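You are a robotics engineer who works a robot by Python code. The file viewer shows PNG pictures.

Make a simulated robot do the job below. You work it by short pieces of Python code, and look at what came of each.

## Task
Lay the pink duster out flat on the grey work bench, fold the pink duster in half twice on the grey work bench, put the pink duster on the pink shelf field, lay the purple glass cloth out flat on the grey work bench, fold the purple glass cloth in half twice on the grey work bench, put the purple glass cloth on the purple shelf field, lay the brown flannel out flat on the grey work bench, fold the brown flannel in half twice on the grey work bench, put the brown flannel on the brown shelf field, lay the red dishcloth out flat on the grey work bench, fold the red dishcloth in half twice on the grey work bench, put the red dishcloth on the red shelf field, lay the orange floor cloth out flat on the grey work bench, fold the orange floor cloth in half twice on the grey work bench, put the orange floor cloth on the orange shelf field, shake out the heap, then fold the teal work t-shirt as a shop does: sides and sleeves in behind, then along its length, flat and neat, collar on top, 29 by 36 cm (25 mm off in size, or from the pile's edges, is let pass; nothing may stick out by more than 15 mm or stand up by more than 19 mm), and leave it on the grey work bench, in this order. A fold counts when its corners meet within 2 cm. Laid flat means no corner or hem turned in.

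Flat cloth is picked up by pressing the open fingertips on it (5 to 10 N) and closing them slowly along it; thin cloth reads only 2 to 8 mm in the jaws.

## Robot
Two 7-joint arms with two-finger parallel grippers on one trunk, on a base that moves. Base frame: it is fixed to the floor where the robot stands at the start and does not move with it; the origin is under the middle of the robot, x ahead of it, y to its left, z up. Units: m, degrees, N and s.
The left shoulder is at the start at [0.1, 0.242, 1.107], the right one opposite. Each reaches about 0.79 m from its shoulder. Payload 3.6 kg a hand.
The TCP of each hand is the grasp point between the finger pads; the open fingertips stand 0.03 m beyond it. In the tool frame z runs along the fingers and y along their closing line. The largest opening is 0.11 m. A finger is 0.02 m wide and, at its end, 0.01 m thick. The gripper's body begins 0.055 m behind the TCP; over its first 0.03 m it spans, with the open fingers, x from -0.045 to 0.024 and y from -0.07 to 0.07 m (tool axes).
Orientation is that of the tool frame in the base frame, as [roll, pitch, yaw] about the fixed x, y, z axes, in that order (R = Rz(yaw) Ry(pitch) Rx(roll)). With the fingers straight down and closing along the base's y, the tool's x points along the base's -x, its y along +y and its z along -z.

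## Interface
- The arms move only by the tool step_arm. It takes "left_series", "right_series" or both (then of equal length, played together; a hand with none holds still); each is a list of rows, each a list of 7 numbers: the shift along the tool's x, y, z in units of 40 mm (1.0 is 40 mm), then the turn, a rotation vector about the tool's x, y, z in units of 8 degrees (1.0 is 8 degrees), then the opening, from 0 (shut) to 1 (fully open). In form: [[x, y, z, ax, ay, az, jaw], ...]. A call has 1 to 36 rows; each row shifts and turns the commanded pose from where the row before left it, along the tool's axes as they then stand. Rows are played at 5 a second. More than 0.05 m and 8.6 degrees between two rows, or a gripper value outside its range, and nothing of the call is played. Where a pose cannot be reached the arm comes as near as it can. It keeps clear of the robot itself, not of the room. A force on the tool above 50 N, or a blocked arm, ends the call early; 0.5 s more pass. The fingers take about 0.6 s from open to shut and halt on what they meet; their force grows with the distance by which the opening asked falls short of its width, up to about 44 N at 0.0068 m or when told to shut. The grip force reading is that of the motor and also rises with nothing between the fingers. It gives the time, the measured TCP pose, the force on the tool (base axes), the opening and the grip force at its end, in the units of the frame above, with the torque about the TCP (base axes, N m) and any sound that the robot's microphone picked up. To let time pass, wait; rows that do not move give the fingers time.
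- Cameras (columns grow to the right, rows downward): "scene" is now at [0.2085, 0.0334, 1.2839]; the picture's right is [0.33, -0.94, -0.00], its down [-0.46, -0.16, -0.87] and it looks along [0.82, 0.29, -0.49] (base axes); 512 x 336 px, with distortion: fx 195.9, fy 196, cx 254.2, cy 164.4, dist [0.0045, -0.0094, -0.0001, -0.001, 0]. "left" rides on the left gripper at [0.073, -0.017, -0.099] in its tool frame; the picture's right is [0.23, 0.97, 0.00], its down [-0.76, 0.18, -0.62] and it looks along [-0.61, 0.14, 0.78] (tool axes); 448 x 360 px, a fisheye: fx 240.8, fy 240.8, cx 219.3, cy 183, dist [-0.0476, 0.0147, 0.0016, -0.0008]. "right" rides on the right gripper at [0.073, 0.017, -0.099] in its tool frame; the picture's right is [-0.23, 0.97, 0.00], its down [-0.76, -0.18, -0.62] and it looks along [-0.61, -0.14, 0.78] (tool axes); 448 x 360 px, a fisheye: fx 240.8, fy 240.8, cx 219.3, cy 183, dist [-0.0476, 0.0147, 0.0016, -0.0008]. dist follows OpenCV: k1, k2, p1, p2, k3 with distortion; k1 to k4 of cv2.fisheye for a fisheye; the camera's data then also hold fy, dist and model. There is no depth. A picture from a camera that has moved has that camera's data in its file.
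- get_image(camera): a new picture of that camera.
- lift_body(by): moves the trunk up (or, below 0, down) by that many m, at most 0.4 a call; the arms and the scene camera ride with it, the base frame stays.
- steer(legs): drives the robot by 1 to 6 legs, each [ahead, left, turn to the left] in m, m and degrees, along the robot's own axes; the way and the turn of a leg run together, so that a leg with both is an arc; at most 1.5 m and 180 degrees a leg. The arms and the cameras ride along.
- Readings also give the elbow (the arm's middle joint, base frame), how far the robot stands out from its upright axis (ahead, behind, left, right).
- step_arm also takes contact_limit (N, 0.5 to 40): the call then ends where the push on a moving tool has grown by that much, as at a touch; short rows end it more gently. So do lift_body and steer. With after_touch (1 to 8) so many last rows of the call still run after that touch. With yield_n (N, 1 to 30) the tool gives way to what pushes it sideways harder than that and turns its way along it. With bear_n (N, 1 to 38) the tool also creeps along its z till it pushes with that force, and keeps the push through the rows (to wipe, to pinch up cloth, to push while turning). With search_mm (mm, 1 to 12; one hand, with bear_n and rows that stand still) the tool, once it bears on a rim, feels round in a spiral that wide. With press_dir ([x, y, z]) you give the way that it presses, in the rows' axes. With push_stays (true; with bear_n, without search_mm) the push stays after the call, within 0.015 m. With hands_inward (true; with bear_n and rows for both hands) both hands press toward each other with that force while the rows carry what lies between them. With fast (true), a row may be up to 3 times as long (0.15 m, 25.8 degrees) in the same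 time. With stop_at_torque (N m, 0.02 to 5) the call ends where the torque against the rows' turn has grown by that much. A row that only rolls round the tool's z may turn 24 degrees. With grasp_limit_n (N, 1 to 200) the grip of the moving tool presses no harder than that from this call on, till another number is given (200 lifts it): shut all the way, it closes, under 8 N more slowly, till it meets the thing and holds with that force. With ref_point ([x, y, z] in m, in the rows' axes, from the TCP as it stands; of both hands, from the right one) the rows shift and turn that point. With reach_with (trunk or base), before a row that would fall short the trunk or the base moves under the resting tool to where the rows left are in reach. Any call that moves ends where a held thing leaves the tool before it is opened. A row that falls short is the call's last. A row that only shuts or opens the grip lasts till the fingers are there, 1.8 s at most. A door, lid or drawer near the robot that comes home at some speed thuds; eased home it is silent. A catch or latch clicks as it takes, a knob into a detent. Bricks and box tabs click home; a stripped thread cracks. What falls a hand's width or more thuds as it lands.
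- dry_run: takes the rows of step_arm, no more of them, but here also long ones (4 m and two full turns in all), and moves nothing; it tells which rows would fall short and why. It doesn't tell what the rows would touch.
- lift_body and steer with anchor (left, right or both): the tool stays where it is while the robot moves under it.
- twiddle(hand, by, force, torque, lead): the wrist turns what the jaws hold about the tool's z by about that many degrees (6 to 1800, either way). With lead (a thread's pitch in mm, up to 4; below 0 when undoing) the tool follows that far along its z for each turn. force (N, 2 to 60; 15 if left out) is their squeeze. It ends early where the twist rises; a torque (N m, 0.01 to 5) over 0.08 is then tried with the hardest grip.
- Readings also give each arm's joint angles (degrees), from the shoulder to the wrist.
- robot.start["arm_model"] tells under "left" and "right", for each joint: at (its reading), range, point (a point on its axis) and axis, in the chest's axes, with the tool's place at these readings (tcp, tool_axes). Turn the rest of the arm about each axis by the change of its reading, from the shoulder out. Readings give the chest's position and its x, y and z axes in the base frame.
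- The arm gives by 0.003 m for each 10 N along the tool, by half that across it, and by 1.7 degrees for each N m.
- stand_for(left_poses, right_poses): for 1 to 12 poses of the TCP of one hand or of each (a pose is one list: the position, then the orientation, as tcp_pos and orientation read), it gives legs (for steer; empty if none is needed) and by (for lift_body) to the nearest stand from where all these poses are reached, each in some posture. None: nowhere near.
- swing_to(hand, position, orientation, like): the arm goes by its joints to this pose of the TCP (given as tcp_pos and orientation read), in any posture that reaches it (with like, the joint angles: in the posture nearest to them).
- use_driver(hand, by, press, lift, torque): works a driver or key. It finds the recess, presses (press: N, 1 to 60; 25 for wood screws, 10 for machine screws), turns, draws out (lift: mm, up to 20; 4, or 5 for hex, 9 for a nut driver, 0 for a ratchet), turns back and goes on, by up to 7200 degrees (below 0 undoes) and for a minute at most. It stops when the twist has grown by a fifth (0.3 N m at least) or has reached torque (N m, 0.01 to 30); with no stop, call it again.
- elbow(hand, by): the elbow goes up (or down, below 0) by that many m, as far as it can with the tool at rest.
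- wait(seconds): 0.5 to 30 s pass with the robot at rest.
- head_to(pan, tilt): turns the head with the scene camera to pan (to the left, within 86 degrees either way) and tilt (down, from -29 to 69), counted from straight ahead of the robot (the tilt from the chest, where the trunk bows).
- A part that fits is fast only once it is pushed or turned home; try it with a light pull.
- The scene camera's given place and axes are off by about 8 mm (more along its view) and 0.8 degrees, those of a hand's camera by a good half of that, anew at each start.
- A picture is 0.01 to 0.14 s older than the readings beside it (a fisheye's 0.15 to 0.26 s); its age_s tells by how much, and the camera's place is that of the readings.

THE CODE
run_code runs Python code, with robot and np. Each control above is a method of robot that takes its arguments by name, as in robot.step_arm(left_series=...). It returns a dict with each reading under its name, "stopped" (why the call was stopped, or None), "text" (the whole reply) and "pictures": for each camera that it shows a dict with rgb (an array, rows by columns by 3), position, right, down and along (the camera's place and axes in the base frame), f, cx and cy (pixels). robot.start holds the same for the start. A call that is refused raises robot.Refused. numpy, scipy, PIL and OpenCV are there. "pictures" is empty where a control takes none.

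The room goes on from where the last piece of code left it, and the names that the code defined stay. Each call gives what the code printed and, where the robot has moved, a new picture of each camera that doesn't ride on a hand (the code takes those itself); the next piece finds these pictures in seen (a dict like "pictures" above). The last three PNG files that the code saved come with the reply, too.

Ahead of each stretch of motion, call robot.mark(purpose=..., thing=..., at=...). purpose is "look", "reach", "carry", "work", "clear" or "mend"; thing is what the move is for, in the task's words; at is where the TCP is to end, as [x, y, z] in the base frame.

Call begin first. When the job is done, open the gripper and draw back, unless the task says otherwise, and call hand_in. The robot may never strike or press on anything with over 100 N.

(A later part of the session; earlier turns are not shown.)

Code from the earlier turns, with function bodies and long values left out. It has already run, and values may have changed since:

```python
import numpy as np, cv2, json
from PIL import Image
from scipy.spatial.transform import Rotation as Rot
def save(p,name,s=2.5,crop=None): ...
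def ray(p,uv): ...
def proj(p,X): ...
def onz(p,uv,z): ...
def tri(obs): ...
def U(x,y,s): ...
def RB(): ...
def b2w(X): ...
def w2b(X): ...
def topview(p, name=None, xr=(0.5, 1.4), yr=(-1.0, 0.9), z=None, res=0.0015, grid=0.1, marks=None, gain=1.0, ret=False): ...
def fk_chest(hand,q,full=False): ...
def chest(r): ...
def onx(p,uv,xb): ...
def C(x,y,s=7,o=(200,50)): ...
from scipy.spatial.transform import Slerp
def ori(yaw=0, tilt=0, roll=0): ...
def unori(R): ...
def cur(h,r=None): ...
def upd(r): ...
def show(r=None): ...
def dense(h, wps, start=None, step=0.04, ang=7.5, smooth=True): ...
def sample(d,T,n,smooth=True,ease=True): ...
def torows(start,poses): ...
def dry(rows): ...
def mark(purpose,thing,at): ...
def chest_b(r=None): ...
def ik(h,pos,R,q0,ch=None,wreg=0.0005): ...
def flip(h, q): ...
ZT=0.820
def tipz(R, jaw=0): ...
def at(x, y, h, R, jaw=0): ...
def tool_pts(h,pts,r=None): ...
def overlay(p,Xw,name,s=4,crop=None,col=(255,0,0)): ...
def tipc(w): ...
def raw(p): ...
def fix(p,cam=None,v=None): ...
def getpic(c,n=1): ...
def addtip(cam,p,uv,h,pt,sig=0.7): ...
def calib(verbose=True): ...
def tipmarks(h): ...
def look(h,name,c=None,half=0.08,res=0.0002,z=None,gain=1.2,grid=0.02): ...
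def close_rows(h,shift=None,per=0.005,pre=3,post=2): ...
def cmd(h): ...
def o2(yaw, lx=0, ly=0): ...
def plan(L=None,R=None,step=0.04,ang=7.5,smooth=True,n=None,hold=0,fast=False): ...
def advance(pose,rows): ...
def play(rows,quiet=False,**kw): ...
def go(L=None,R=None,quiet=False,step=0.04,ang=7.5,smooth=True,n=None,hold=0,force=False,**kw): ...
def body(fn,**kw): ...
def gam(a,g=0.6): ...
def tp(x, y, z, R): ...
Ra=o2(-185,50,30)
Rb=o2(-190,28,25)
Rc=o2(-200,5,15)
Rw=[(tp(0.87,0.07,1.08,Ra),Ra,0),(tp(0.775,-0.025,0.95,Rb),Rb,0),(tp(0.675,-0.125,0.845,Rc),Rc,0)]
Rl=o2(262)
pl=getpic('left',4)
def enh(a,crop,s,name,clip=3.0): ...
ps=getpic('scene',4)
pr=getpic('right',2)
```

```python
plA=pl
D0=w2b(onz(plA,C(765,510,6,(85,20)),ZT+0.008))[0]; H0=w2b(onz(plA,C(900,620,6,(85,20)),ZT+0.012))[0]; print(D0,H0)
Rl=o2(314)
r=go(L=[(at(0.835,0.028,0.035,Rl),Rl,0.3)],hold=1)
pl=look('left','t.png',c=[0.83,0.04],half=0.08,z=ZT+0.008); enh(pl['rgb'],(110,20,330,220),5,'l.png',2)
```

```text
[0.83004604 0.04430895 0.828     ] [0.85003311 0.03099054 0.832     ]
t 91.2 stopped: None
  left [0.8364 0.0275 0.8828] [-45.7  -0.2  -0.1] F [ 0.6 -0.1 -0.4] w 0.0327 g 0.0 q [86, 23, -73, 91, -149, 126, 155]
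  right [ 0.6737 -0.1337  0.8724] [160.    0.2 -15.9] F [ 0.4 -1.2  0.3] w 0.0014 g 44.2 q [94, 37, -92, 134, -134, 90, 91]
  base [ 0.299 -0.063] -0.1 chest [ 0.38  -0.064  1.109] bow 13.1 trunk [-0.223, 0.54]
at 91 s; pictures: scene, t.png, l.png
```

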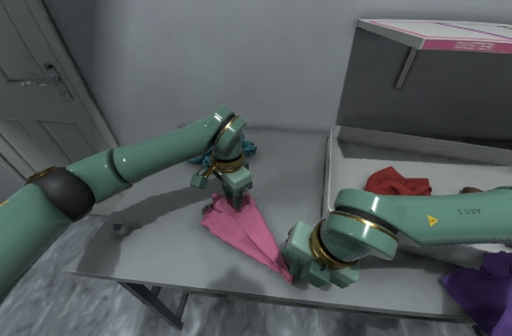

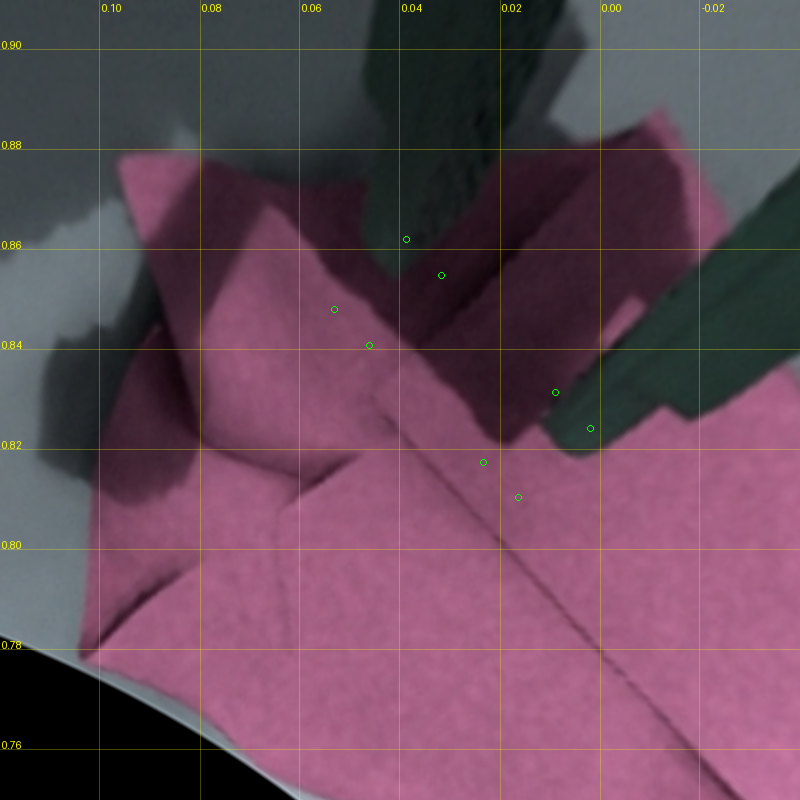

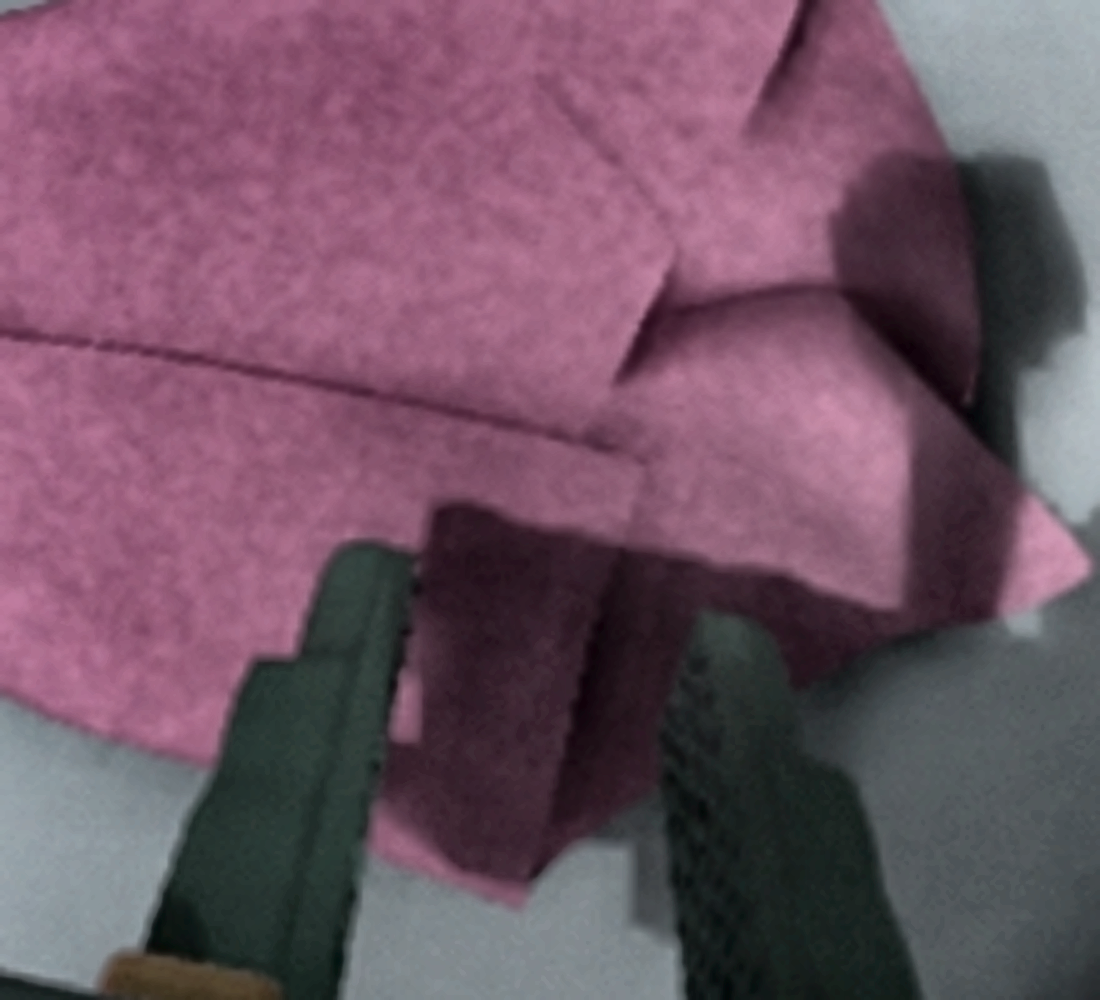

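```python
for nm,a,b in(('D',C(765,510,6,(85,20)),C(645,462,5,(110,20))),('C',C(1120,210,6,(85,20)),C(1092,572,5,(110,20))),('x',C(578,370,6,(85,20)),C(676,250,5,(110,20)))):
    X,e=tri([(plA,a),(pl,b)]); print(nm,w2b(X).round(4),np.round(e,1))
n_in=np.array([-0.70,-0.71,0])
p0=at(0.831,0.027,0.004,Rl)
mark('work','pink duster',p0)
r=go(L=[(p0+[0,0,0.012],Rl,0.3),(p0,Rl,0.3)],step=0.008,hold=1)
pl=getpic('left'); enh(pl['rgb'],(110,20,330,220),5,'l0.png',2)
```

```text
D [0.8298 0.0459 0.8311] [0.6 0.7]
C [0.8694 0.0938 0.841 ] [0.5 0.5]
x [0.8052 0.0649 0.8367] [0.8 1. ]
t 92.8 stopped: None
  left [0.8305 0.0265 0.8531] [-45.8  -0.2  -0.2] F [ 0.2 -0.8  1.4] w 0.0327 g 0.4 q [83, 23, -73, 91, -151, 123, 156]
  right [ 0.6736 -0.1338  0.8724] [160.    0.2 -15.9] F [ 1.1  0.7 -0.1] w 0.0014 g 44.6 q [94, 37, -92, 134, -134, 90, 91]
  base [ 0.299 -0.063] -0.1 chest [ 0.38  -0.064  1.109] bow 13.1 trunk [-0.223, 0.54]
at 93 s; pictures: scene, l0.png
```

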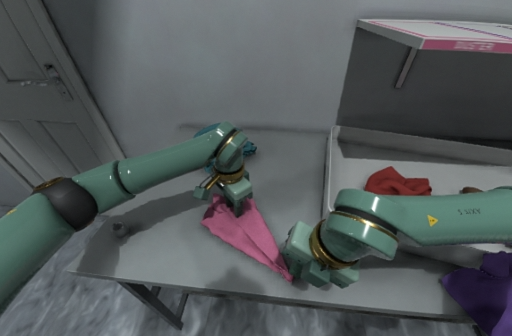

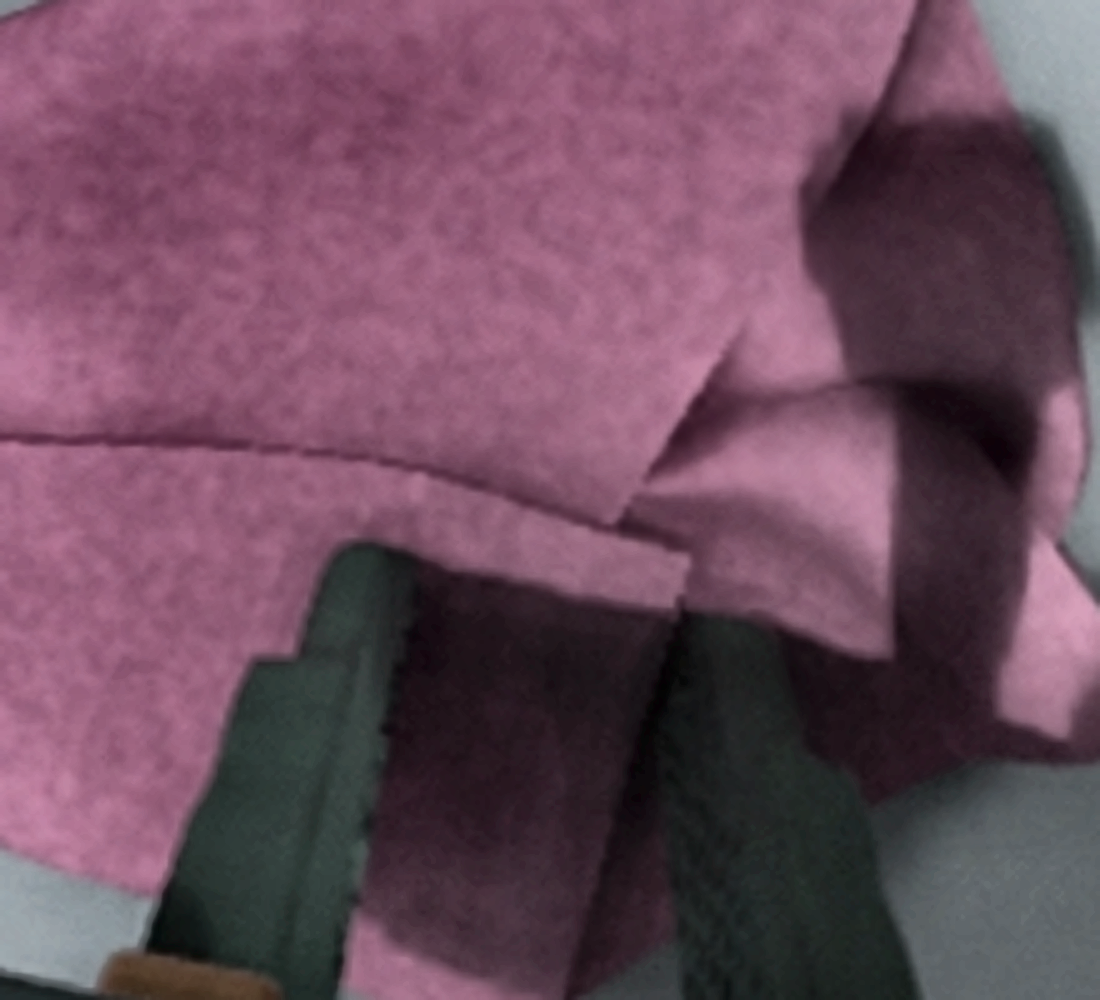

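```python
r=play({'left':close_rows('left',shift=n_in*0.010+[0,0,0.002],pre=0)})
pl=getpic('left'); enh(pl['rgb'],(110,20,330,220),5,'l0.png',2)
p,R=cmd('left')
r=go(L=[(p+[0,0,0.035],None,0)],step=0.012,hold=1)
pl=getpic('left'); enh(pl['rgb'],(110,20,330,220),5,'l1.png',2)
ps=getpic('scene',2); enh(ps['rgb'],(190,180,310,290),9,'s.png',2)
```

```text
t 94.7 stopped: None
  left [0.8235 0.0219 0.8548] [-45.6  -0.   -0. ] F [0.5 0.6 1.4] w 0.0021 g 44.1 q [83, 23, -73, 93, -151, 123, 158]
  right [ 0.6736 -0.1336  0.8725] [160.    0.2 -15.9] F [-0.6  0.2  0. ] w 0.0014 g 44.1 q [94, 37, -92, 134, -134, 90, 91]
  base [ 0.299 -0.063] -0.1 chest [ 0.38  -0.064  1.109] bow 13.1 trunk [-0.223, 0.54]
t 95.7 stopped: None
  left [0.8253 0.0223 0.8907] [-45.6  -0.   -0. ] F [-1.5 -0.8  0.1] w 0.0021 g 44.0 q [87, 23, -73, 94, -149, 127, 157]
  right [ 0.6737 -0.1337  0.8725] [160.    0.2 -16. ] F [0.7 0.4 1.1] w 0.0014 g 43.8 q [94, 37, -92, 134, -134, 90, 91]
  base [ 0.299 -0.063] -0.1 chest [ 0.38  -0.064  1.109] bow 13.1 trunk [-0.223, 0.54]
at 96 s; pictures: scene, l0.png, l1.png, s.png
```

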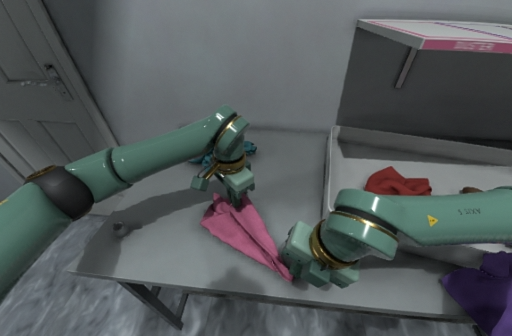

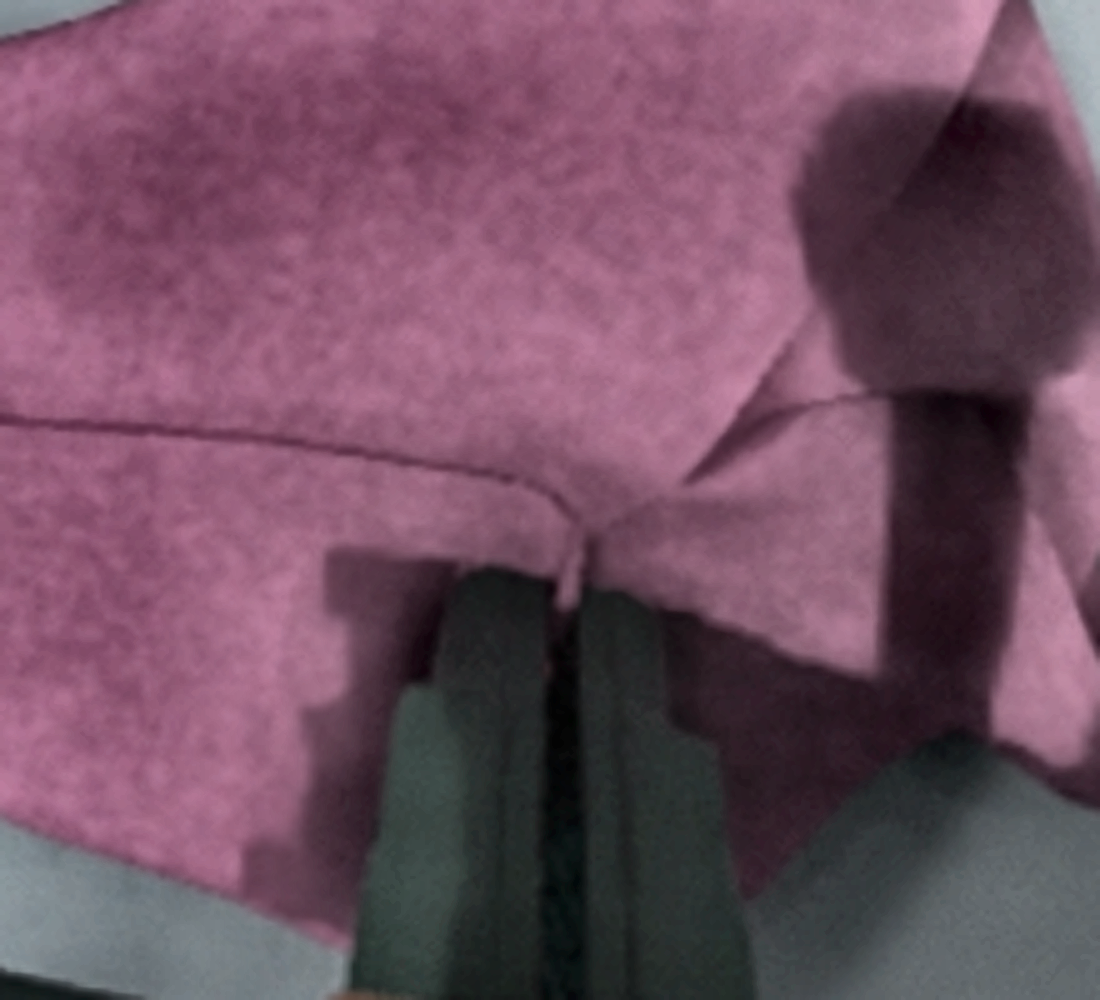

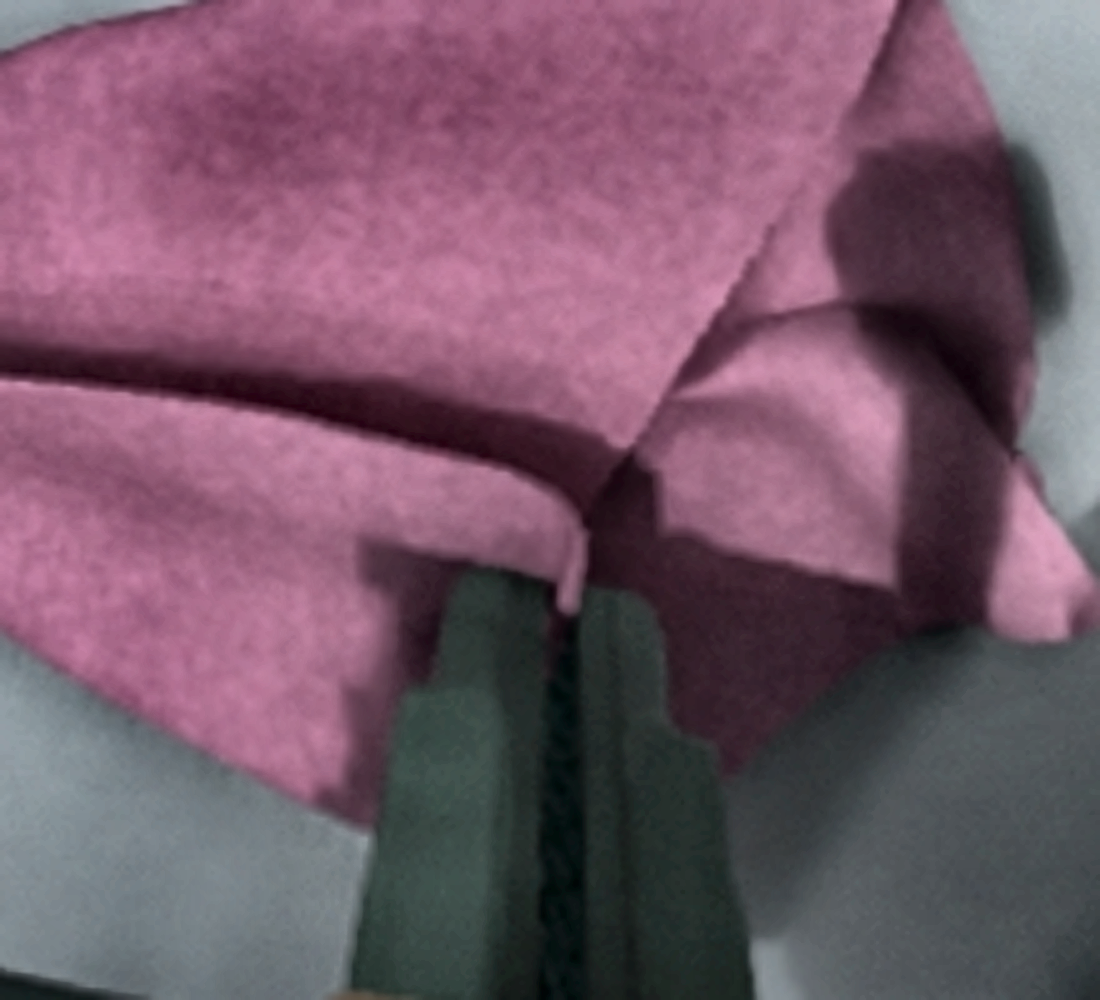

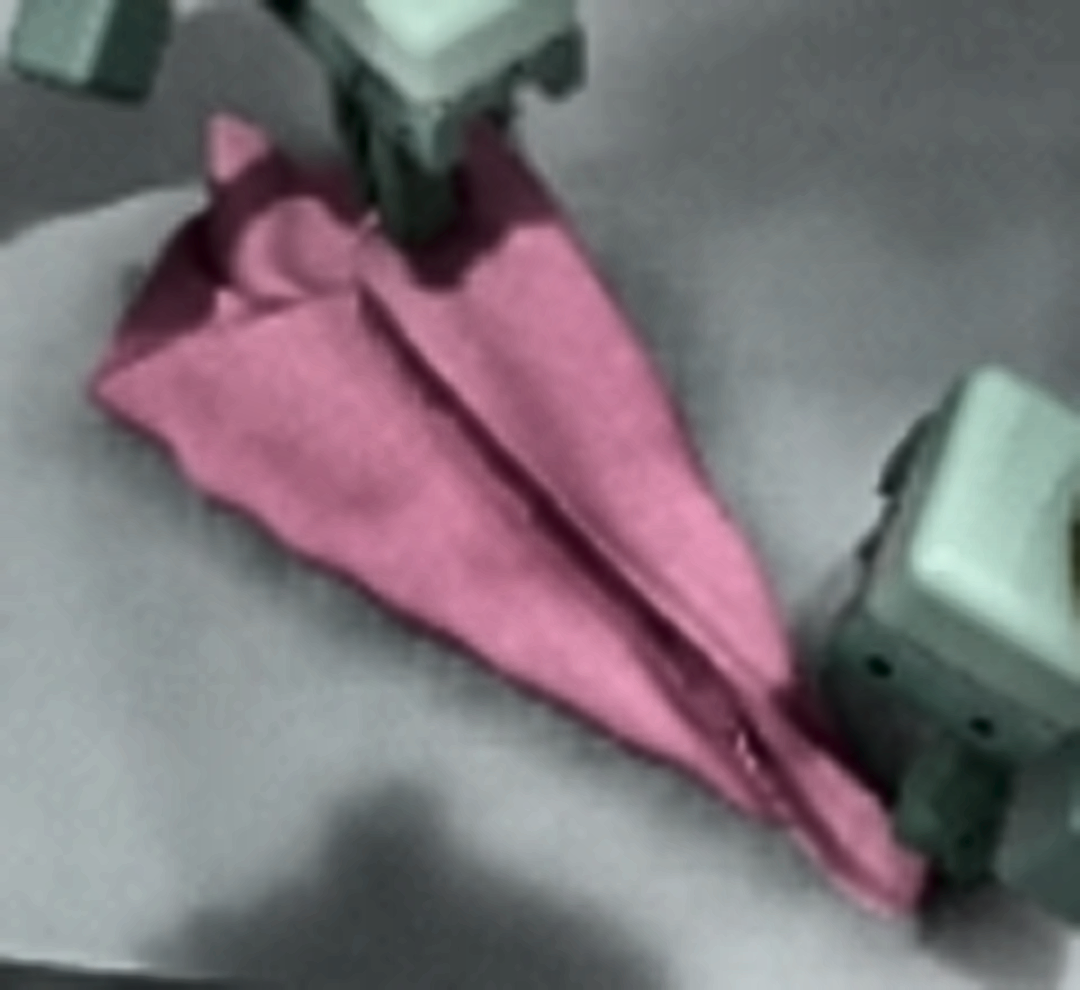

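```python
def tips(h):
    p,R=cur(h); return p+0.03*R[:,2]
print(tips('left'),tips('right'),np.linalg.norm(tips('left')-tips('right')))
Rl=o2(320,12,-12); Rr=o2(-185,22,15)
Rl1=o2(316,4,-4); Rr1=o2(-195,10,15)
L=[(tp(0.83,0.06,0.98,Rl1),Rl1,0),(tp(0.80,0.112,1.13,Rl),Rl,0)]
Rw=[(tp(0.72,-0.125,0.97,Rr1),Rr1,0),(tp(0.80,-0.112,1.13,Rr),Rr,0)]
mark('work','pink duster',Rw[-1][0])
r=go(L=L,R=Rw,hold=4); print(r['left_mean force'],r['right_mean force'])
ps=getpic('scene',1); save(gam(ps['rgb'],0.8),'s.png',3)
```

```text
[0.82528189 0.02234737 0.8607    ] [ 0.67641868 -0.12590962  0.84366232] 0.21078585009631495
t 98.4 stopped: None
  left [0.7903 0.1187 1.1597] [-39.7  17.2  -1.9] F [ 0.2 -6.7  0.2] w 0.0021 g 44.3 q [112, 41, -57, 102, -134, 142, 151]
  right [ 0.7888 -0.119   1.1568] [171.8 -20.  -18.1] F [0.2 6.7 0.7] w 0.0015 g 44.0 q [128, 29, -79, 105, -114, 105, 51]
  base [ 0.299 -0.063] -0.1 chest [ 0.38  -0.065  1.111] bow 12.9 trunk [-0.223, 0.54]
[4.68, -5.12, -0.05] [-4.35, 5.23, 0.61]
at 99 s; pictures: scene, s.png
```

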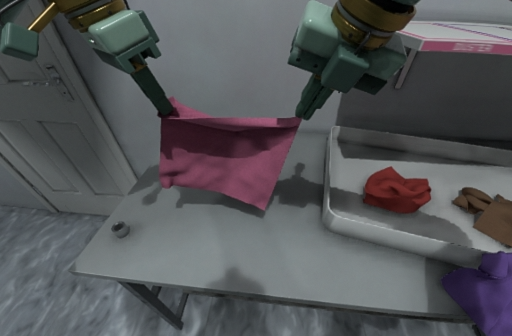

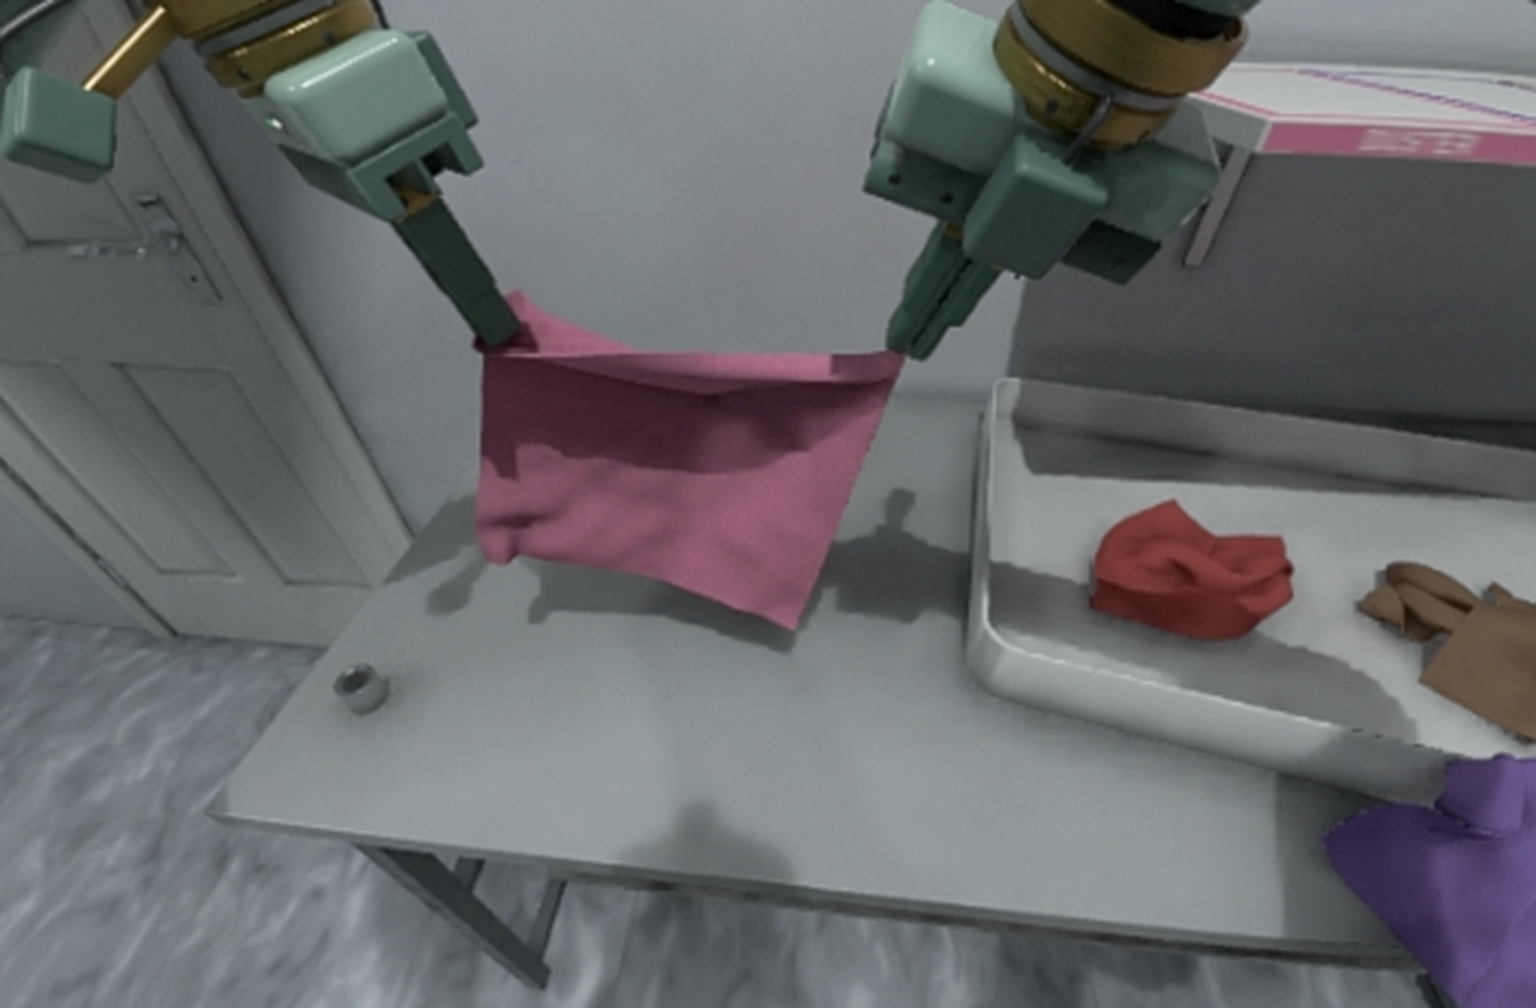

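```python
hw=0.107; yc=0.0
Rl2=o2(320,18,-12); Rr2=o2(-185,25,15)
Rl3=o2(320,8,-15); Rr3=o2(-185,8,15)
path=[(0.90,1.10,0),(0.93,1.035,0),(0.86,0.965,0),(0.76,0.89,.5),(0.68,0.835,1)]
def mixR(A,B,t): return Slerp([0,1],Rot.from_matrix([A,B]))(t).as_matrix()
L=[(tp(x,yc+hw,z,mixR(Rl2,Rl3,t)),mixR(Rl2,Rl3,t),0) for x,z,t in path]
Rw=[(tp(x,yc-hw,z,mixR(Rr2,Rr3,t)),mixR(Rr2,Rr3,t),0) for x,z,t in path]
mark('work','pink duster',Rw[-1][0])
r=go(L=L,R=Rw,hold=2,step=0.03)
ps=getpic('scene',2); save(gam(ps['rgb'],0.8),'s.png',3); topview(ps,'t.png',gain=1.3,xr=(0.58,1.05),yr=(-0.25,0.25),res=0.0006,grid=0.05)
```

```text
t 102.9 stopped: None
  left [0.6764 0.116  0.8628] [-38.9  16.2  -6.4] F [ 0.2 -4.1  1. ] w 0.0021 g 43.9 q [50, 54, -45, 141, -152, 114, 174]
  right [ 0.6773 -0.1181  0.8667] [173.8  -6.7 -16.1] F [-0.8  4.  -0.6] w 0.0014 g 44.4 q [95, 34, -95, 133, -138, 88, 81]
  base [ 0.299 -0.063] -0.1 chest [ 0.381 -0.063  1.11 ] bow 13.1 trunk [-0.223, 0.54]
at 103 s; pictures: scene, s.png, t.png
```

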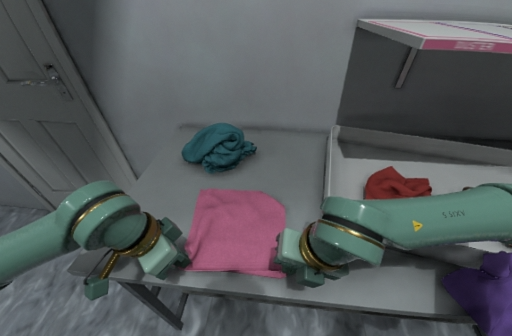

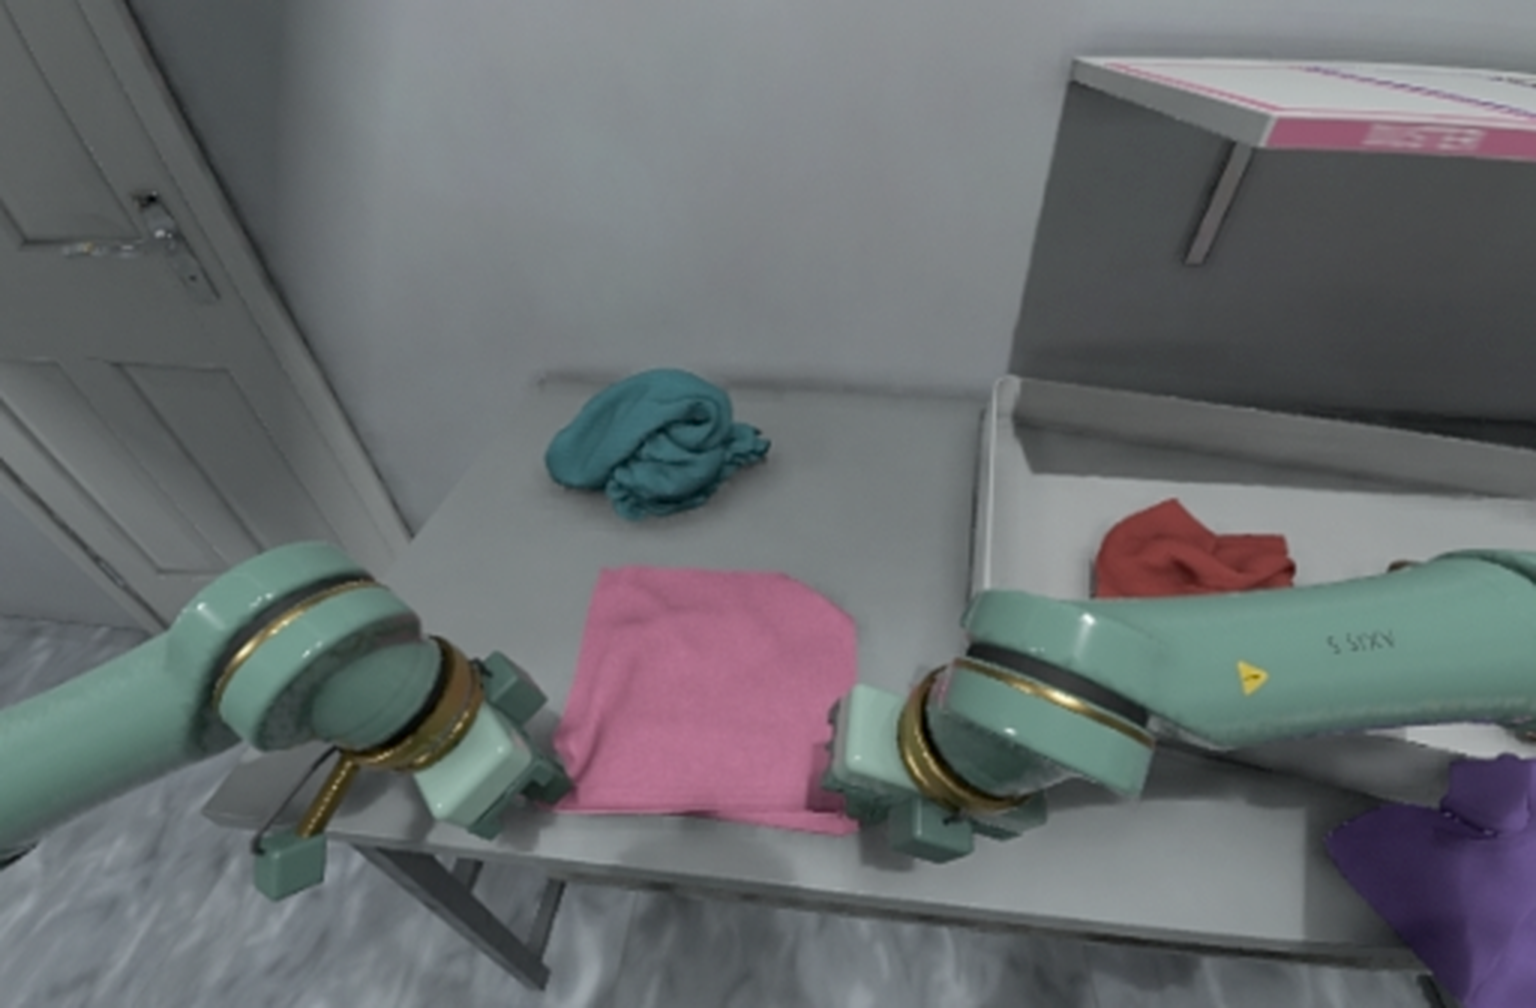

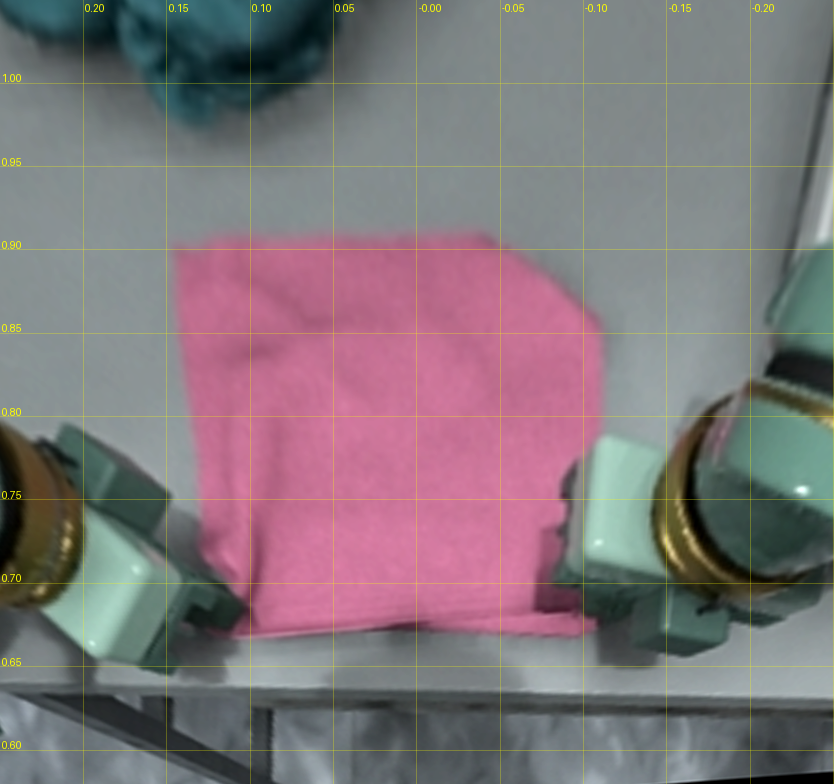

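```python
hw=0.102
def both(path,Ra,Rb,hw,yc=0.0):
    L=[(tp(x,yc+hw,ZT+z,mixR(Ra[0],Rb[0],t)),mixR(Ra[0],Rb[0],t),0) for x,z,t in path]
    Rw=[(tp(x,yc-hw,ZT+z,mixR(Ra[1],Rb[1],t)),mixR(Ra[1],Rb[1],t),0) for x,z,t in path]
    return dict(L=L,R=Rw)
mark('mend','pink duster',[0.68,-0.11,0.86])
r=go(**both([(0.79,0.12,.5),(0.90,0.25,0),(0.93,0.29,0)],(Rl2,Rr2),(Rl3,Rr3),hw),hold=5,step=0.035,quiet=True)
ps=getpic('scene',1); save(gam(ps['rgb'],0.8),'s0.png',3)
r=go(**both([(0.905,0.245,0),(0.84,0.165,0.1),(0.76,0.075,.5),(0.68,0.012,1)],(Rl2,Rr2),(Rl3,Rr3),hw),hold=2,step=0.028)
ps=getpic('scene',2); topview(ps,'t.png',gain=1.3,xr=(0.58,1.05),yr=(-0.25,0.25),res=0.0006,grid=0.05)
```

```text
t 110.7 stopped: None
  left [0.6757 0.1131 0.8597] [-38.9  15.8  -6.7] F [-0.4 -0.8  0. ] w 0.002 g 43.6 q [48, 52, -45, 140, -153, 115, 173]
  right [ 0.6772 -0.1107  0.863 ] [173.9  -6.7 -16.2] F [0.3 0.4 3.5] w 0.0014 g 44.5 q [95, 32, -96, 132, -139, 88, 82]
  base [ 0.299 -0.063] -0.1 chest [ 0.38  -0.064  1.11 ] bow 13.0 trunk [-0.223, 0.54]
at 111 s; pictures: scene, s0.png, t.png
```

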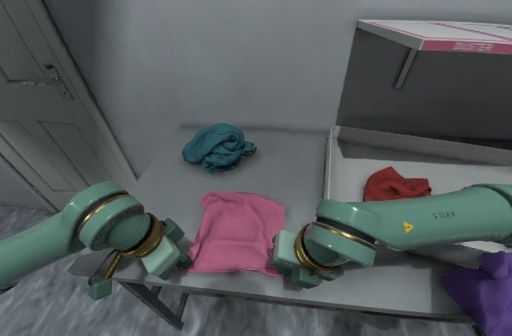

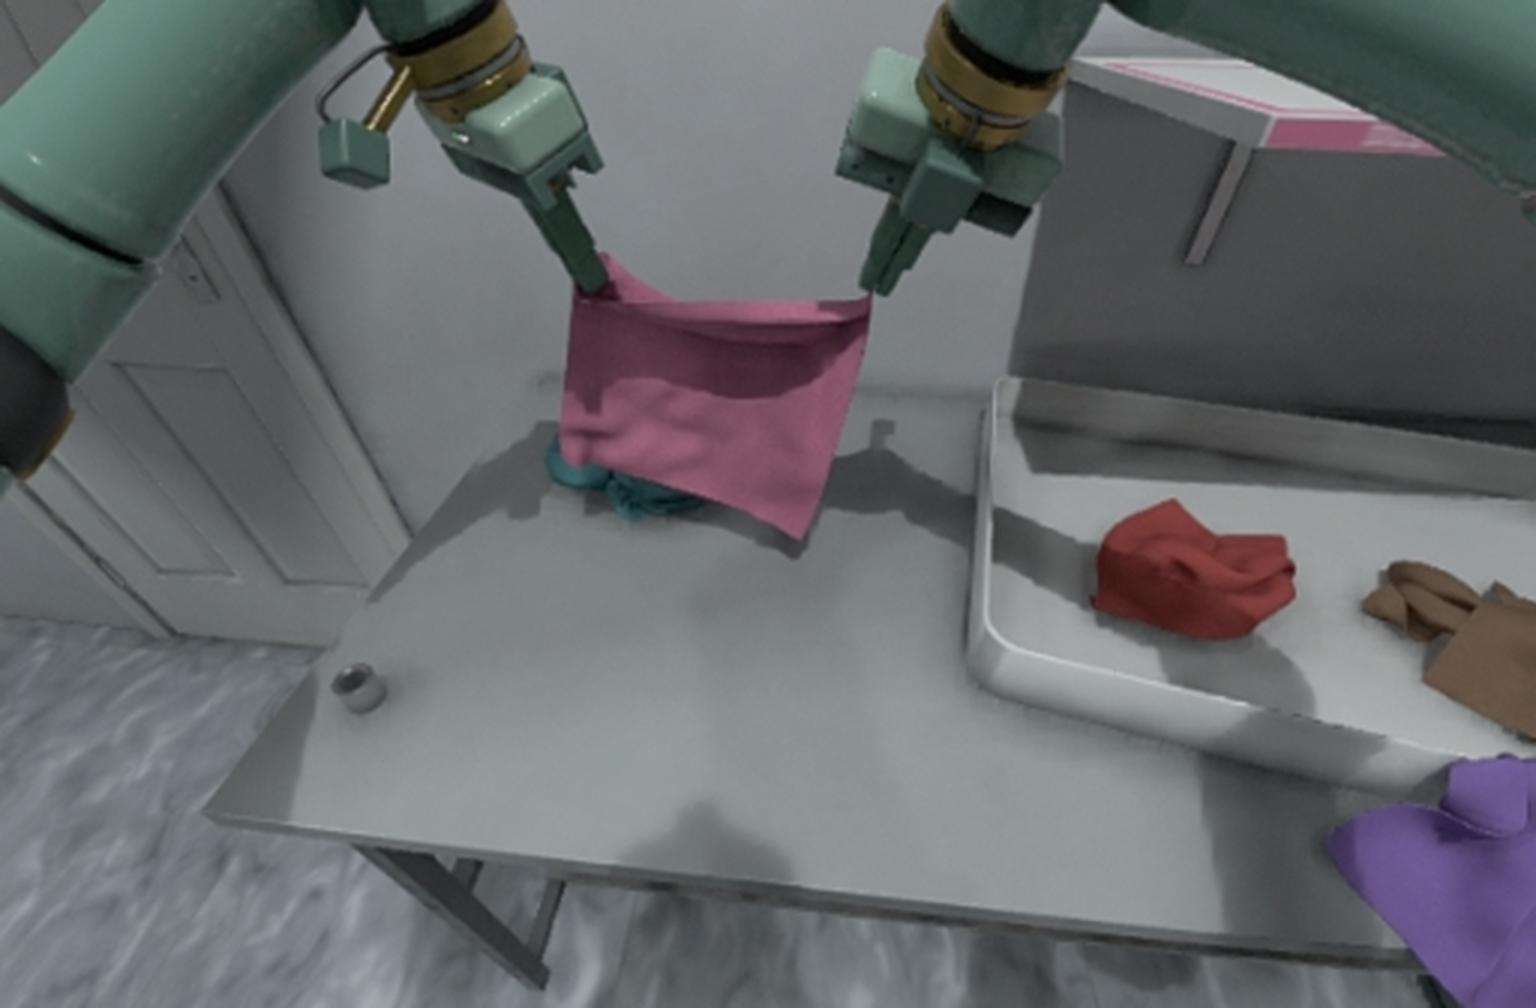

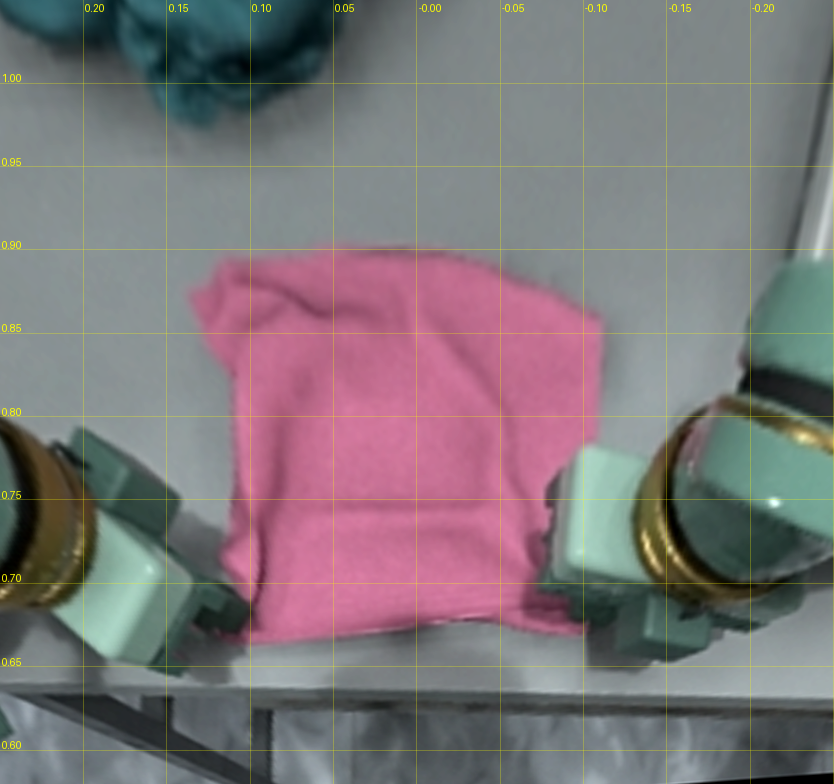

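```python
hw=0.105
Rl4=o2(305,5,-12); Rr4=o2(-185,8,15); Rl5=o2(300,5,-15); Rr5=o2(-185,8,18)
mark('mend','pink duster',[0.92,-0.11,0.86])
r=go(**both([(0.72,0.13,0),(0.70,0.27,0),(0.665,0.29,0)],(Rl4,Rr4),(Rl5,Rr5),hw),hold=5,step=0.035,quiet=True)
ps=getpic('scene',1); save(gam(ps['rgb'],0.8),'s0.png',3)
r=go(**both([(0.69,0.24,0),(0.755,0.16,0.1),(0.835,0.075,.5),(0.915,0.012,1)],(Rl4,Rr4),(Rl5,Rr5),hw),hold=2,step=0.035)
ps=getpic('scene',2); topview(ps,'t.png',gain=1.3,xr=(0.58,1.05),yr=(-0.25,0.25),res=0.0006,grid=0.05)
```

```text
t 117.6 stopped: None
  left [0.9124 0.1119 0.862 ] [-59.2  15.4  -3.5] F [-0.4 -2.3  0.4] w 0.002 g 44.3 q [78, 32, -60, 78, -139, 106, 126]
  right [ 0.9121 -0.1174  0.8603] [174.   -6.3 -18.8] F [-1.1  2.8  1. ] w 0.0015 g 44.0 q [94, 21, -88, 76, -116, 79, 36]
  base [ 0.299 -0.063] -0.1 chest [ 0.38  -0.064  1.11 ] bow 13.0 trunk [-0.223, 0.54]
at 118 s; pictures: scene, s0.png, t.png
```

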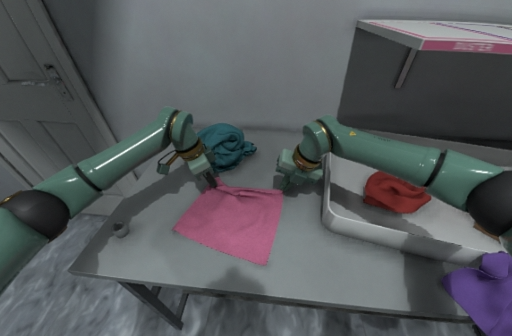

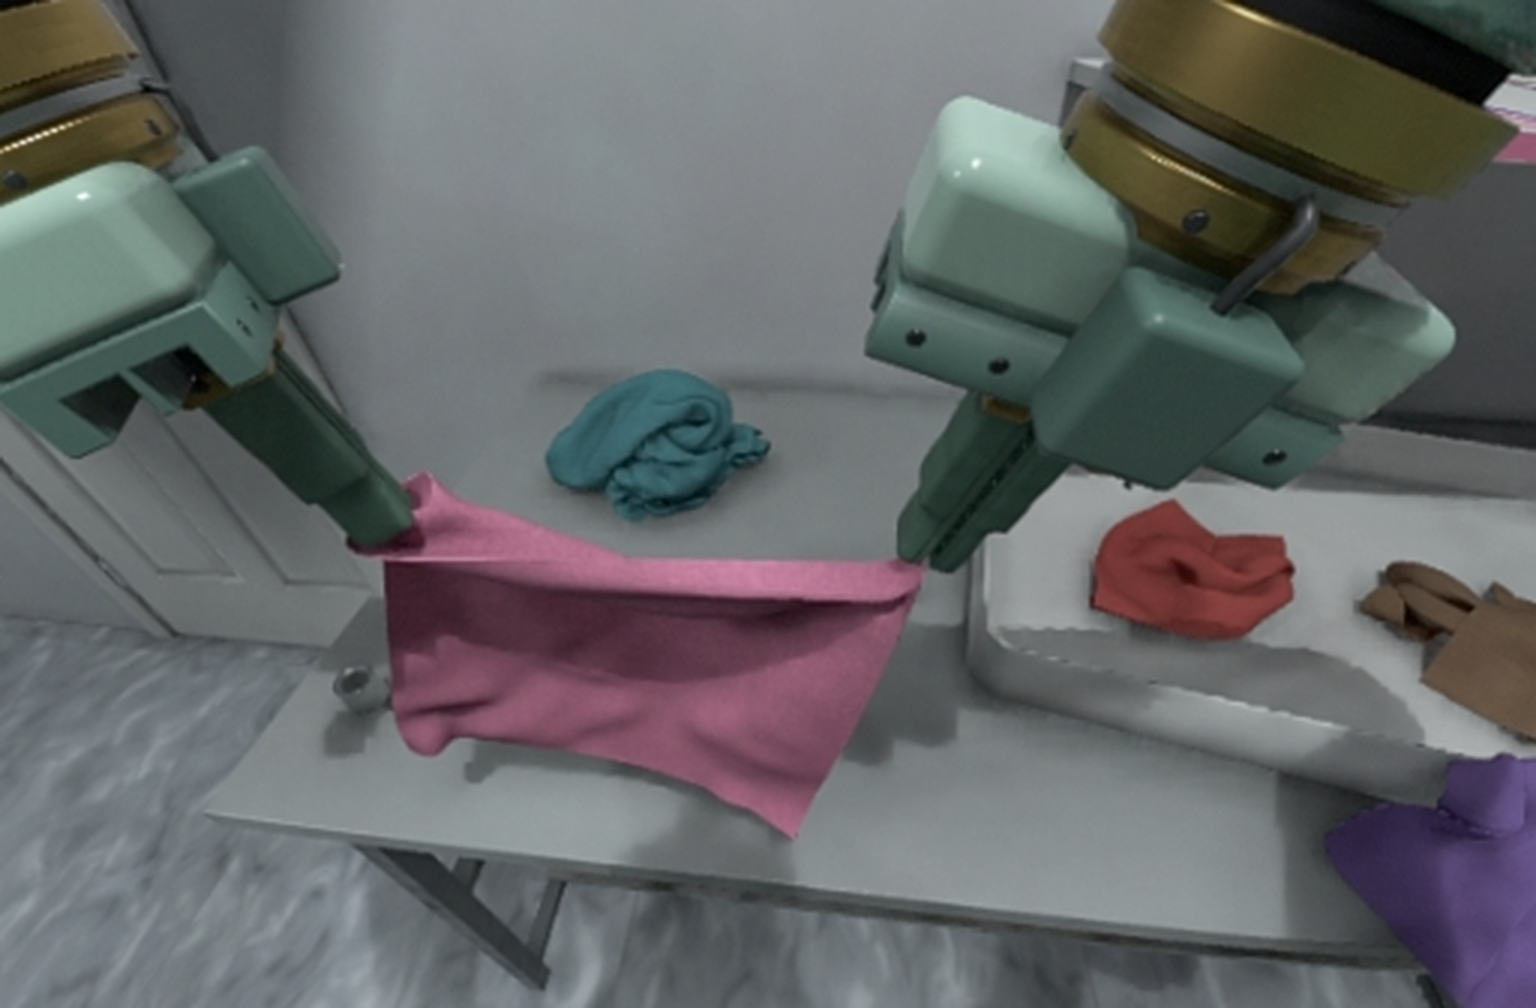

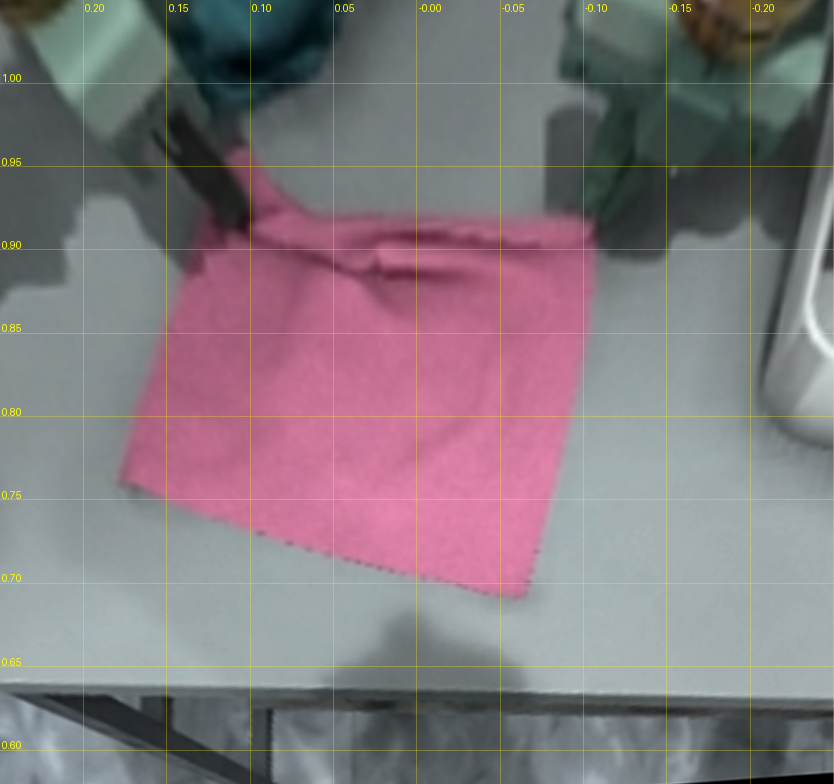

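```python
hw=0.106
Rl2=o2(320,14,-16); Rr2=o2(-185,20,15); Rl3=o2(318,8,-20); Rr3=o2(-185,8,18)
mark('mend','pink duster',[0.68,-0.11,0.86])
r=go(**both([(0.87,0.13,0),(0.815,0.27,0),(0.81,0.29,0)],(Rl2,Rr2),(Rl3,Rr3),hw),hold=5,step=0.04,quiet=True)
def direct(W,fast=True):
    rows={h:torows(cmd(h),[(w[0],w[1],w[2]) for w in W[k]]) for h,k in(('left','L'),('right','R')) if k in W}
    t=dry(rows)
    if 'every row is in reach' not in t: raise RuntimeError(t)
    return play(rows,fast=fast)
r=direct(both([(0.86,0.29,0),(0.91,0.29,0),(0.85,0.215,0.2),(0.785,0.13,0.5),(0.73,0.06,0.8),(0.695,0.025,1),(0.68,0.014,1),(0.68,0.014,1)],(Rl2,Rr2),(Rl3,Rr3),hw))
ps=getpic('scene',2); topview(ps,'t.png',gain=1.3,xr=(0.58,1.05),yr=(-0.25,0.25),res=0.0006,grid=0.05)
```

```text
t 122.4 stopped: None
  left [0.675  0.1187 0.8601] [-40.1  19.2 -10. ] F [ 0.9 -1.3  1.3] w 0.002 g 44.2 q [45, 57, -41, 140, -144, 105, 172]
  right [ 0.6788 -0.1177  0.8639] [173.9  -6.2 -18.8] F [0.3 1.4 0. ] w 0.0014 g 43.7 q [93, 36, -95, 134, -138, 85, 80]
  base [ 0.299 -0.063] -0.1 chest [ 0.38  -0.064  1.11 ] bow 13.0 trunk [-0.223, 0.54]
at 122 s; pictures: scene, t.png
```

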